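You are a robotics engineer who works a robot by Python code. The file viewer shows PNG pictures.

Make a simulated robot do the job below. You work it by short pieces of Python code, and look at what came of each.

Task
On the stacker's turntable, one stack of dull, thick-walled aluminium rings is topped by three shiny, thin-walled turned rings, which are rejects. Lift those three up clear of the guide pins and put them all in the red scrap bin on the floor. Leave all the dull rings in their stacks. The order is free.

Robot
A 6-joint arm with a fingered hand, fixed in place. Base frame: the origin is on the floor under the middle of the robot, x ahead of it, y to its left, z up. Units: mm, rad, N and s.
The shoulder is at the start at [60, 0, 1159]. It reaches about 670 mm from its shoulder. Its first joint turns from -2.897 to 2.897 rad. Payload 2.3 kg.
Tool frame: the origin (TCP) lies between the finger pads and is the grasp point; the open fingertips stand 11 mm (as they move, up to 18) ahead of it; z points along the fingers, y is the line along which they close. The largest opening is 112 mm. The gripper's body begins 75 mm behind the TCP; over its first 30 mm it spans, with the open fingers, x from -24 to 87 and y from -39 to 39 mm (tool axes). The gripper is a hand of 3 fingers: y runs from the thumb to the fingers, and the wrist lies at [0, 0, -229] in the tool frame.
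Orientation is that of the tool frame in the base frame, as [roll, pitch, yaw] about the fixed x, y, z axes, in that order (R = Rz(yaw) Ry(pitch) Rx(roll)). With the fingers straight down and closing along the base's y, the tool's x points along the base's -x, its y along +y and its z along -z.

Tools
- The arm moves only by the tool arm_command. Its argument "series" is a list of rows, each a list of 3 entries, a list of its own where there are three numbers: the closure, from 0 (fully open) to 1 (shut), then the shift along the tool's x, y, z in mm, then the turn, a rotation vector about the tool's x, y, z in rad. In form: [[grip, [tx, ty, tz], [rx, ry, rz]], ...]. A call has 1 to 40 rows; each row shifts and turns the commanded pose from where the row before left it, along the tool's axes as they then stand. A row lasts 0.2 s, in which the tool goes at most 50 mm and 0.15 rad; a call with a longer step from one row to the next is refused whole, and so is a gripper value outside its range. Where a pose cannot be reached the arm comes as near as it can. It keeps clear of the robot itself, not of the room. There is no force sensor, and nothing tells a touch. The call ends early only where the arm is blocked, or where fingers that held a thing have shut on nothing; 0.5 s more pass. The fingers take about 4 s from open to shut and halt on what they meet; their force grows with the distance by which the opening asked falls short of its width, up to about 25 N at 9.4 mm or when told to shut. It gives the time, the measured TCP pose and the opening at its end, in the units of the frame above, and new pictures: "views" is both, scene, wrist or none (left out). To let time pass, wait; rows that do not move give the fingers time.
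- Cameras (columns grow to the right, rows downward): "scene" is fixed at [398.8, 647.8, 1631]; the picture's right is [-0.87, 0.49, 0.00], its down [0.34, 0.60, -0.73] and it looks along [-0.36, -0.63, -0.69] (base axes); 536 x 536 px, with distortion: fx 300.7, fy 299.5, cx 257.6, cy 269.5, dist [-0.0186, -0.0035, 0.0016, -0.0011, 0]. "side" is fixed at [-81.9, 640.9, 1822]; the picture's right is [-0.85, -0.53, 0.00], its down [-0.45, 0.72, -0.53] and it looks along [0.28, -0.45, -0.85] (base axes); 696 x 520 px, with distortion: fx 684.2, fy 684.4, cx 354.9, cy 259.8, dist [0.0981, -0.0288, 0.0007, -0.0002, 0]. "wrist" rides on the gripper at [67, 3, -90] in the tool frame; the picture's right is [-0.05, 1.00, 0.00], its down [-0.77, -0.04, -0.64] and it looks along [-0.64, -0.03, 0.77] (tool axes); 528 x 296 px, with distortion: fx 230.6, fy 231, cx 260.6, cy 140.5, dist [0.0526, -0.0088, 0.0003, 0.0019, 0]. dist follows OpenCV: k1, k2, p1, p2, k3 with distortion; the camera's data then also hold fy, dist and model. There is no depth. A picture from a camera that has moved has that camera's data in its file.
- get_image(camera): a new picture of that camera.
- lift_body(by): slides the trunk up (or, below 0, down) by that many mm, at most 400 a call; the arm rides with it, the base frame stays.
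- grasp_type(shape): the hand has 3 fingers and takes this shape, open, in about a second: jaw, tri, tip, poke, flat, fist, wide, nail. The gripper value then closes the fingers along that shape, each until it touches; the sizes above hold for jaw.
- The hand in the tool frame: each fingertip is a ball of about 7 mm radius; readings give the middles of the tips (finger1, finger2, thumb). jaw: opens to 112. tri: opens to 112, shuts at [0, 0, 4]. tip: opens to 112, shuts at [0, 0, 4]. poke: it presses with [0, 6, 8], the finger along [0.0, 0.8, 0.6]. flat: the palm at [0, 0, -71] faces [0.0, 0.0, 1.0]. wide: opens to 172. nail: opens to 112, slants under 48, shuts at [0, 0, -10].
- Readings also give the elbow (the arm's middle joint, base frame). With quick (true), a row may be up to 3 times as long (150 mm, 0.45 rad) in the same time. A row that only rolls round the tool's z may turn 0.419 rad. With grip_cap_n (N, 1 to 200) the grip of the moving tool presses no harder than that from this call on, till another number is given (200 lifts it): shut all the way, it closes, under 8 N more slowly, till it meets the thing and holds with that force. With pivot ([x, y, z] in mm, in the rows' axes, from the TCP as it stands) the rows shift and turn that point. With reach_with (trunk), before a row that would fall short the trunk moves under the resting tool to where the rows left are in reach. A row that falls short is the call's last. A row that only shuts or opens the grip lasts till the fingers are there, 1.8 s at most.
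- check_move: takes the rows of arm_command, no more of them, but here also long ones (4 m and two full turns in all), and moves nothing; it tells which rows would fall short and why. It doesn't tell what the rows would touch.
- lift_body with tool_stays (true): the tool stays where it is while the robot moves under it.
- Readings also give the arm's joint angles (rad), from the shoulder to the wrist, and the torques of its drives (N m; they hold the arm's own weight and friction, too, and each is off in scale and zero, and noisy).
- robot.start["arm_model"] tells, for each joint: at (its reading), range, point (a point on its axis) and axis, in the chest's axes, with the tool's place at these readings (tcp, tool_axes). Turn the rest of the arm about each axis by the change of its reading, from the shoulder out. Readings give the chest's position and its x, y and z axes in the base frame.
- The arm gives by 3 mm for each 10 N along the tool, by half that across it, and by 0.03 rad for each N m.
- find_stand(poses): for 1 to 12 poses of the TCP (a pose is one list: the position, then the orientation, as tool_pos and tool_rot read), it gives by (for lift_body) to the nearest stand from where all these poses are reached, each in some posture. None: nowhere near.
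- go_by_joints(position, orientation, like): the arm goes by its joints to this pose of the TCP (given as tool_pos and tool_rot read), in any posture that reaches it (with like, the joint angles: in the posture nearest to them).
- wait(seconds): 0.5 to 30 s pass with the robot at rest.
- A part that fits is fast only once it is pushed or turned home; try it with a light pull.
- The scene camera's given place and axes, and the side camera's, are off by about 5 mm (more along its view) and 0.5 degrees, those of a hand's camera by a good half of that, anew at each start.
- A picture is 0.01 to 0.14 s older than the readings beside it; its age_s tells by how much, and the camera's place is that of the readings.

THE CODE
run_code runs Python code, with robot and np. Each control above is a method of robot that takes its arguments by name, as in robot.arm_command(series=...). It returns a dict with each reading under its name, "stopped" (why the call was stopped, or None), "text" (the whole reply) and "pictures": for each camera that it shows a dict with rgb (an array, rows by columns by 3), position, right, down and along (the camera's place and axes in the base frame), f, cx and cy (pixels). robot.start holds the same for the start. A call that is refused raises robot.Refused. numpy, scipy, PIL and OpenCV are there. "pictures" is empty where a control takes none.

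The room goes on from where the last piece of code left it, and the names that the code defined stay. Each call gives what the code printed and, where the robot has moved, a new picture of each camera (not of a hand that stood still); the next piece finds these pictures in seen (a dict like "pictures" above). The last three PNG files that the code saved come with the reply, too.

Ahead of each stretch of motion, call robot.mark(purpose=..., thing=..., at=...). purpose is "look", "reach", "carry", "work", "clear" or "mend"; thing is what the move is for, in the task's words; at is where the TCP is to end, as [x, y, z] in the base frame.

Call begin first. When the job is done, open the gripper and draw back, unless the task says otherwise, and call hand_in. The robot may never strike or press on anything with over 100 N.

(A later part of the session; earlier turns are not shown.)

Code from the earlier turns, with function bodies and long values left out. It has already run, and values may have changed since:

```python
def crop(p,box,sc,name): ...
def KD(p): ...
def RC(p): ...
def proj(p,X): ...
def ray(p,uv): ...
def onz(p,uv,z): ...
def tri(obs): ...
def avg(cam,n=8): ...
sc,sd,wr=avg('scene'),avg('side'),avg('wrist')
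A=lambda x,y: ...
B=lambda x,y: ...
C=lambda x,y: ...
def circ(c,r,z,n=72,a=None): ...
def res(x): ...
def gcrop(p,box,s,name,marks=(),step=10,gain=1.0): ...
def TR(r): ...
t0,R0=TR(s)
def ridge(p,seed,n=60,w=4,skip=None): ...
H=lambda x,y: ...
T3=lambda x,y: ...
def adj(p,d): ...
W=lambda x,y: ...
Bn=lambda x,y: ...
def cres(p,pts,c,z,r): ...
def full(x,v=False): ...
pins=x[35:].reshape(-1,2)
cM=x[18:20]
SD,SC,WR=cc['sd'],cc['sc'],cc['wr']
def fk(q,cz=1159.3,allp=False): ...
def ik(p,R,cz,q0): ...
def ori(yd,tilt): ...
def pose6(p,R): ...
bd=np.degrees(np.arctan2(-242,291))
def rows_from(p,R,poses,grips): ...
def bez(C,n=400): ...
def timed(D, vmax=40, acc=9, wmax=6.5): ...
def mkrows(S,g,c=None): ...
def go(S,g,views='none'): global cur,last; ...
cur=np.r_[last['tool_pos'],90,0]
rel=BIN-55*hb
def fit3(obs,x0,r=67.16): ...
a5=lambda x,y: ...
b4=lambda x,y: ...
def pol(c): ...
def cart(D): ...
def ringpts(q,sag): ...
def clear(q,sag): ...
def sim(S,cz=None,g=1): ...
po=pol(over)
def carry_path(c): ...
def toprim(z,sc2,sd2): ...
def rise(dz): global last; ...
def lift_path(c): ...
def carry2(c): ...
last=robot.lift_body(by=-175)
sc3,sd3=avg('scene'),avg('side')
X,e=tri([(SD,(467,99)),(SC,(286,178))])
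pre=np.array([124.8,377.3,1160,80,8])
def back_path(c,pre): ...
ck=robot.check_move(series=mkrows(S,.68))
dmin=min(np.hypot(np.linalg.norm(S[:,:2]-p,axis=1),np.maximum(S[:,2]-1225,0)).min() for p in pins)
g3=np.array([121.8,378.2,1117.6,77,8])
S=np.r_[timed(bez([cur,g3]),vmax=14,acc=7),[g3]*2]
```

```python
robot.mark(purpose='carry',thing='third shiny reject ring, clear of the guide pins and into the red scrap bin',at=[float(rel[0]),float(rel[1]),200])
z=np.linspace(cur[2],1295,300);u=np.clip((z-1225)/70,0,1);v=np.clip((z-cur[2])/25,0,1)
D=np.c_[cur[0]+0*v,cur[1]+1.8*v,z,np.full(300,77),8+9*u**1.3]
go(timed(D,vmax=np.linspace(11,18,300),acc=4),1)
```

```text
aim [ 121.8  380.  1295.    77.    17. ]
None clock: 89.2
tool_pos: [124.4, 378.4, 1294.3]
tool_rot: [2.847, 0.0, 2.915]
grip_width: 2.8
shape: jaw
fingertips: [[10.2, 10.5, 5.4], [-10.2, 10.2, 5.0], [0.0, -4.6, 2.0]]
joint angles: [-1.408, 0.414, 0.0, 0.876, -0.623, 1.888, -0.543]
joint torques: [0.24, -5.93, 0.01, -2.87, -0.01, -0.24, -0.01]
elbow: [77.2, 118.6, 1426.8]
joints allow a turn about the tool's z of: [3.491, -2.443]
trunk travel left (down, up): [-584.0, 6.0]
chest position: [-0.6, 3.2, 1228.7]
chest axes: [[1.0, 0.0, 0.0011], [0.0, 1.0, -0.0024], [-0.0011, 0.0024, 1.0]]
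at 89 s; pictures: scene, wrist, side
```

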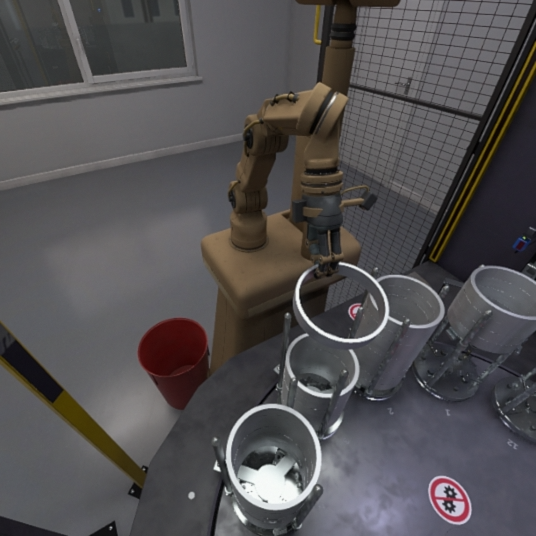

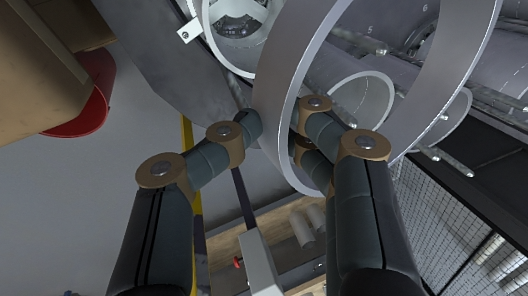

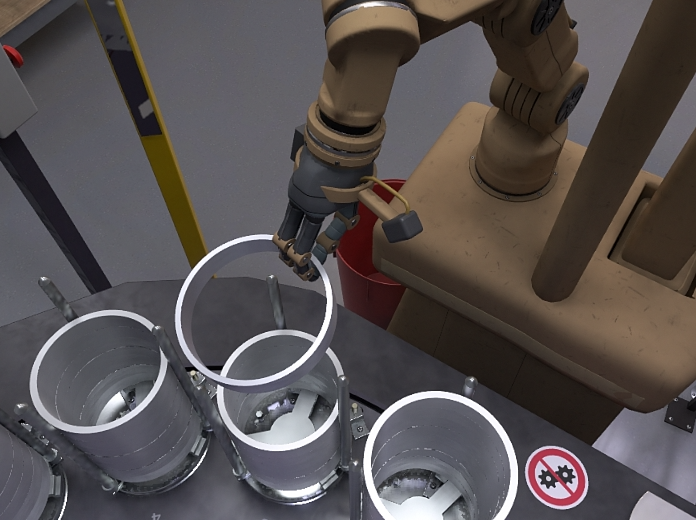

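```python
p=pol(cur)
D=cart(bez([p,[p[0]-3,320,1320,75,19],[45,310,1305,45,15],[-10,po[1],1200,-10,8],[po[0],po[1],1050,bd,0],po]))
S=timed(D,vmax=np.interp(np.arange(400),[0,170,399],[25,42,42]),acc=6)
ck=robot.check_move(series=mkrows(S,1));cl=min(clear(p,42) for p in S);print(len(S),cl,ck['text'])
if 'every row is in reach' in ck['text'] and cl>20:
    go(S,1)
    if not last['stopped']:
        last=robot.lift_body(by=-400);cur[2]-=400;print(last['stopped'],last['tool_pos'],last['grip_width'])
```

```text
32 24.376103517468454 every row is in reach
fingertips at the last pose, as now bent (base frame): [[324.0, -207.0, 753.0], [311.0, -222.0, 753.0], [307.0, -206.0, 756.0]]
aim [ 308.712 -206.833  760.     -39.747    0.   ]
None clock: 96.6
tool_pos: [310.0, -208.9, 758.8]
tool_rot: [-3.138, -0.003, 0.877]
grip_width: 2.2
shape: jaw
fingertips: [[9.5, 9.3, 4.1], [-9.8, 7.8, 4.0], [-0.2, -6.1, 4.1]]
joint angles: [0.702, 1.682, 0.0, 1.096, -0.096, 0.424, -0.126]
joint torques: [-0.14, -7.73, -0.19, -1.31, 0.1, -0.11, 0.04]
elbow: [230.1, -144.5, 1176.9]
joints allow a turn about the tool's z of: [3.142, -2.793]
trunk travel left (down, up): [-584.0, 6.0]
chest position: [0.4, 0.2, 1228.3]
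chest axes: [[1.0, 0.0, 0.0003], [0.0, 1.0, -0.0003], [-0.0003, 0.0003, 1.0]]
None [309.6, -209.3, 359.2] 2.2
at 102 s; pictures: scene, wrist, side
```

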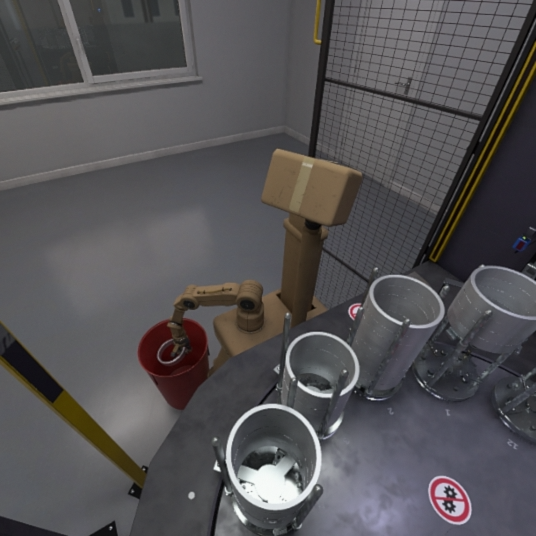

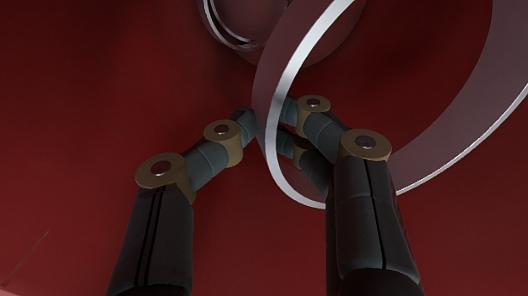

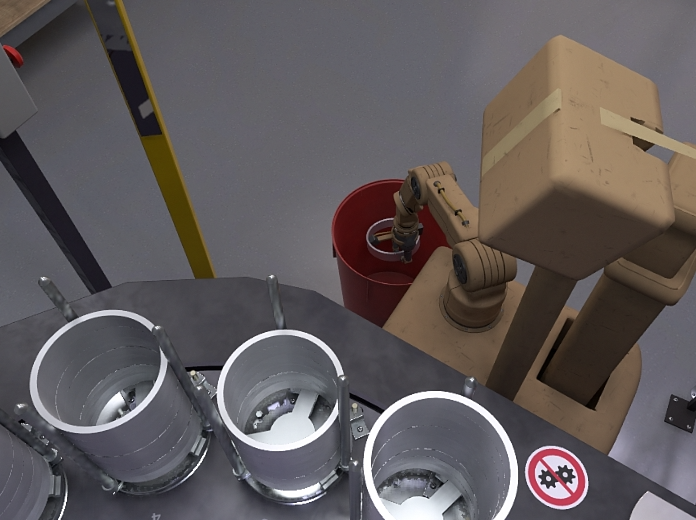

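```python
last=robot.lift_body(by=-165);print(last['stopped'],last['tool_pos'])
cur[2]-=165
robot.mark(purpose='clear',thing='third reject ring in the red scrap bin',at=[float(rel[0]),float(rel[1]),595])
go([cur,cur],0)
```

```text
None [308.8, -209.6, 194.3]
aim [ 308.712 -206.833  195.     -39.747    0.   ]
None clock: 107.2
tool_pos: [308.8, -210.1, 193.0]
tool_rot: [-3.141, -0.005, 0.879]
grip_width: 111.7
shape: jaw
fingertips: [[9.6, 62.6, 5.2], [-9.6, 62.8, 5.3], [-0.3, -64.6, 3.2]]
joint angles: [0.702, 1.677, 0.0, 1.105, -0.094, 0.415, -0.124]
joint torques: [-0.04, -6.93, 0.01, -1.42, 0.03, 0.03, 0.0]
elbow: [232.0, -145.5, 609.1]
joints allow a turn about the tool's z of: [3.142, -2.793]
trunk travel left (down, up): [-19.0, 571.0]
chest position: [0.2, 0.2, 662.6]
chest axes: [[1.0, 0.0, 0.0004], [0.0, 1.0, -0.0004], [-0.0004, 0.0004, 1.0]]
at 107 s; pictures: scene, wrist, side
```

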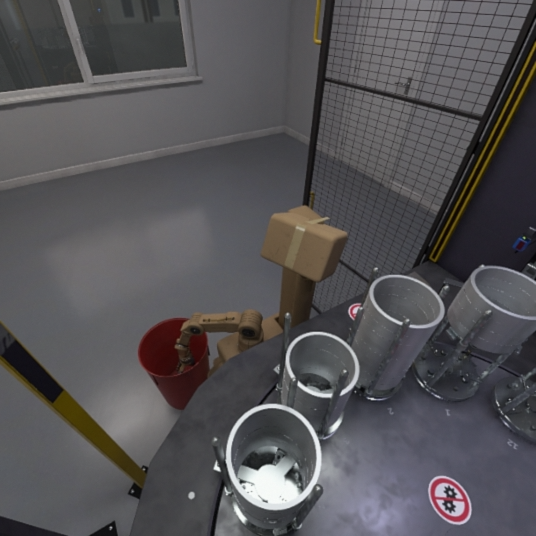

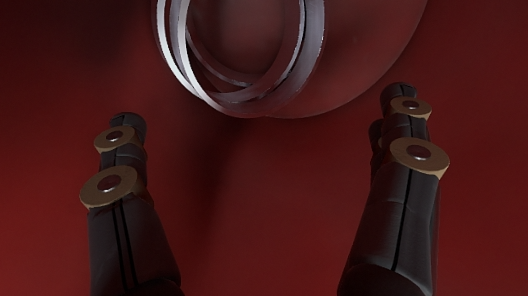

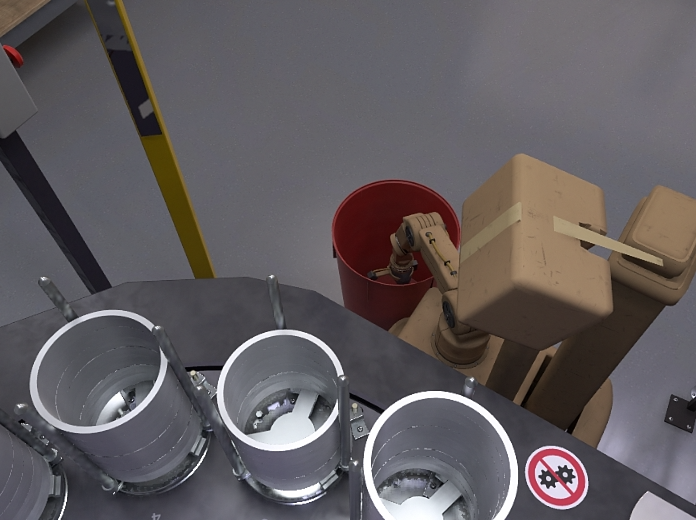

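```python
gcrop(avg('wrist',4),(130,0,360,130),5,'a.png',gain=1.8)
rise(400)
sc4,sd4=avg('scene'),avg('side');toprim(1102,sc4,sd4)
w=ridge(sd4,proj(SD,circ(cM,67,1102)),w=5)[1];print('wall',np.median(np.linalg.norm(onz(SD,w[:,0],1102)-onz(SD,w[:,1],1102),axis=1)))
def redc(p):
    a=p['rgb'][310:415,128:215].astype(float);m=a[...,0]>1.5*a[...,1]+5;m&=a[...,1]<1.3*a[...,2]+5;yy,xx=np.nonzero(m);return onz(SC,[(xx.mean()+128,yy.mean()+310)],300)[0]
print('bin shift',redc(sc4)-redc(sc))
```

```text
[309.9, -210.3, 593.6] [3.14, -0.005, 0.879] [-0.7, -0.1, 1063.2]
[ 136.794  442.926 1101.812   67.113] 0.08058012884433191
wall 6.9881201991348
bin shift [-4.818  5.38   0.   ]
at 112 s; pictures: scene, wrist, side, a.png
```

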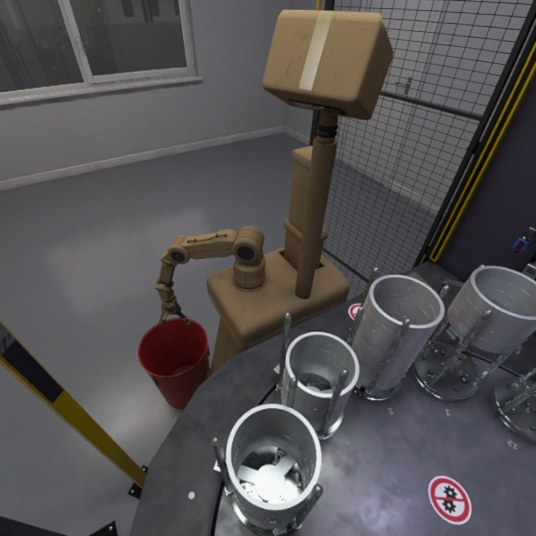

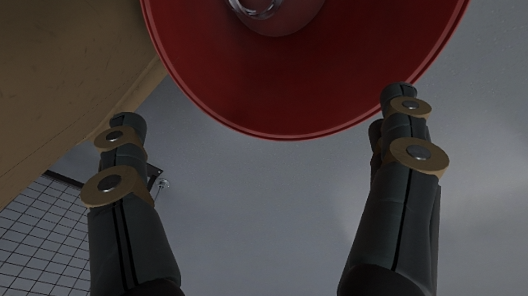

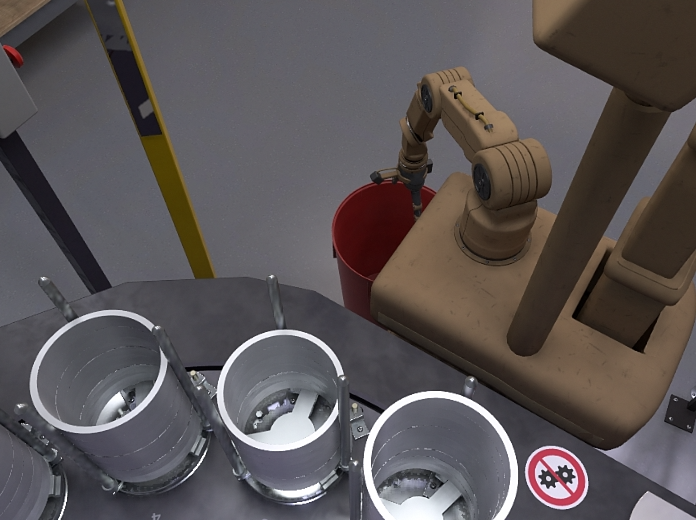

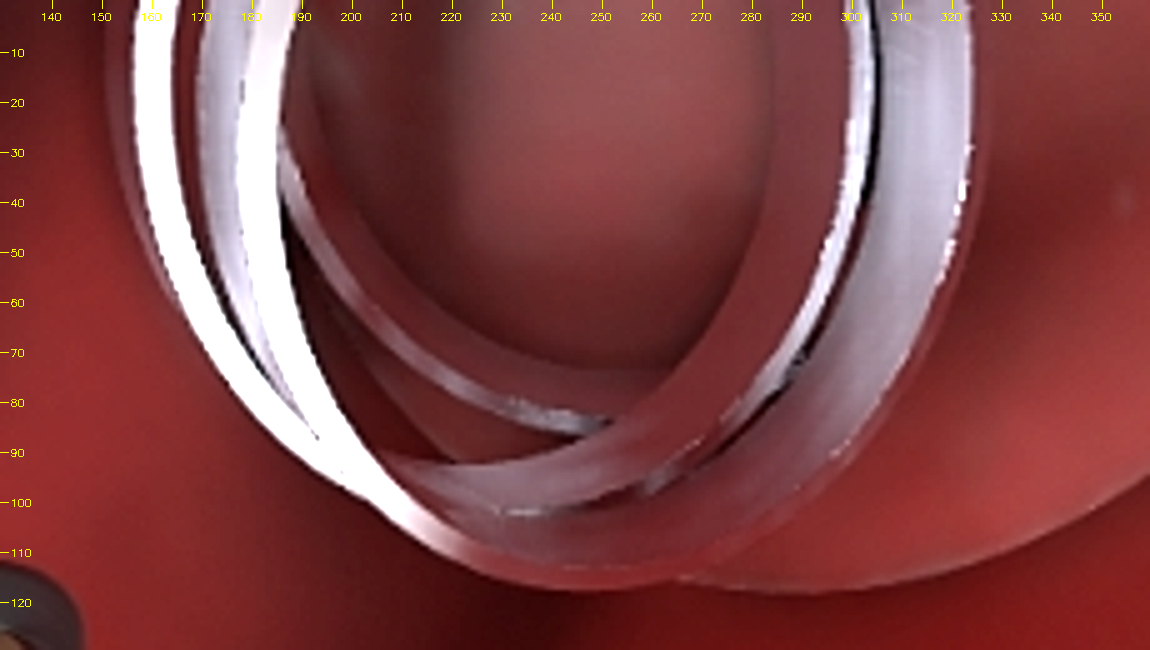

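Request:
hand_in()

```text
Handed in.
```

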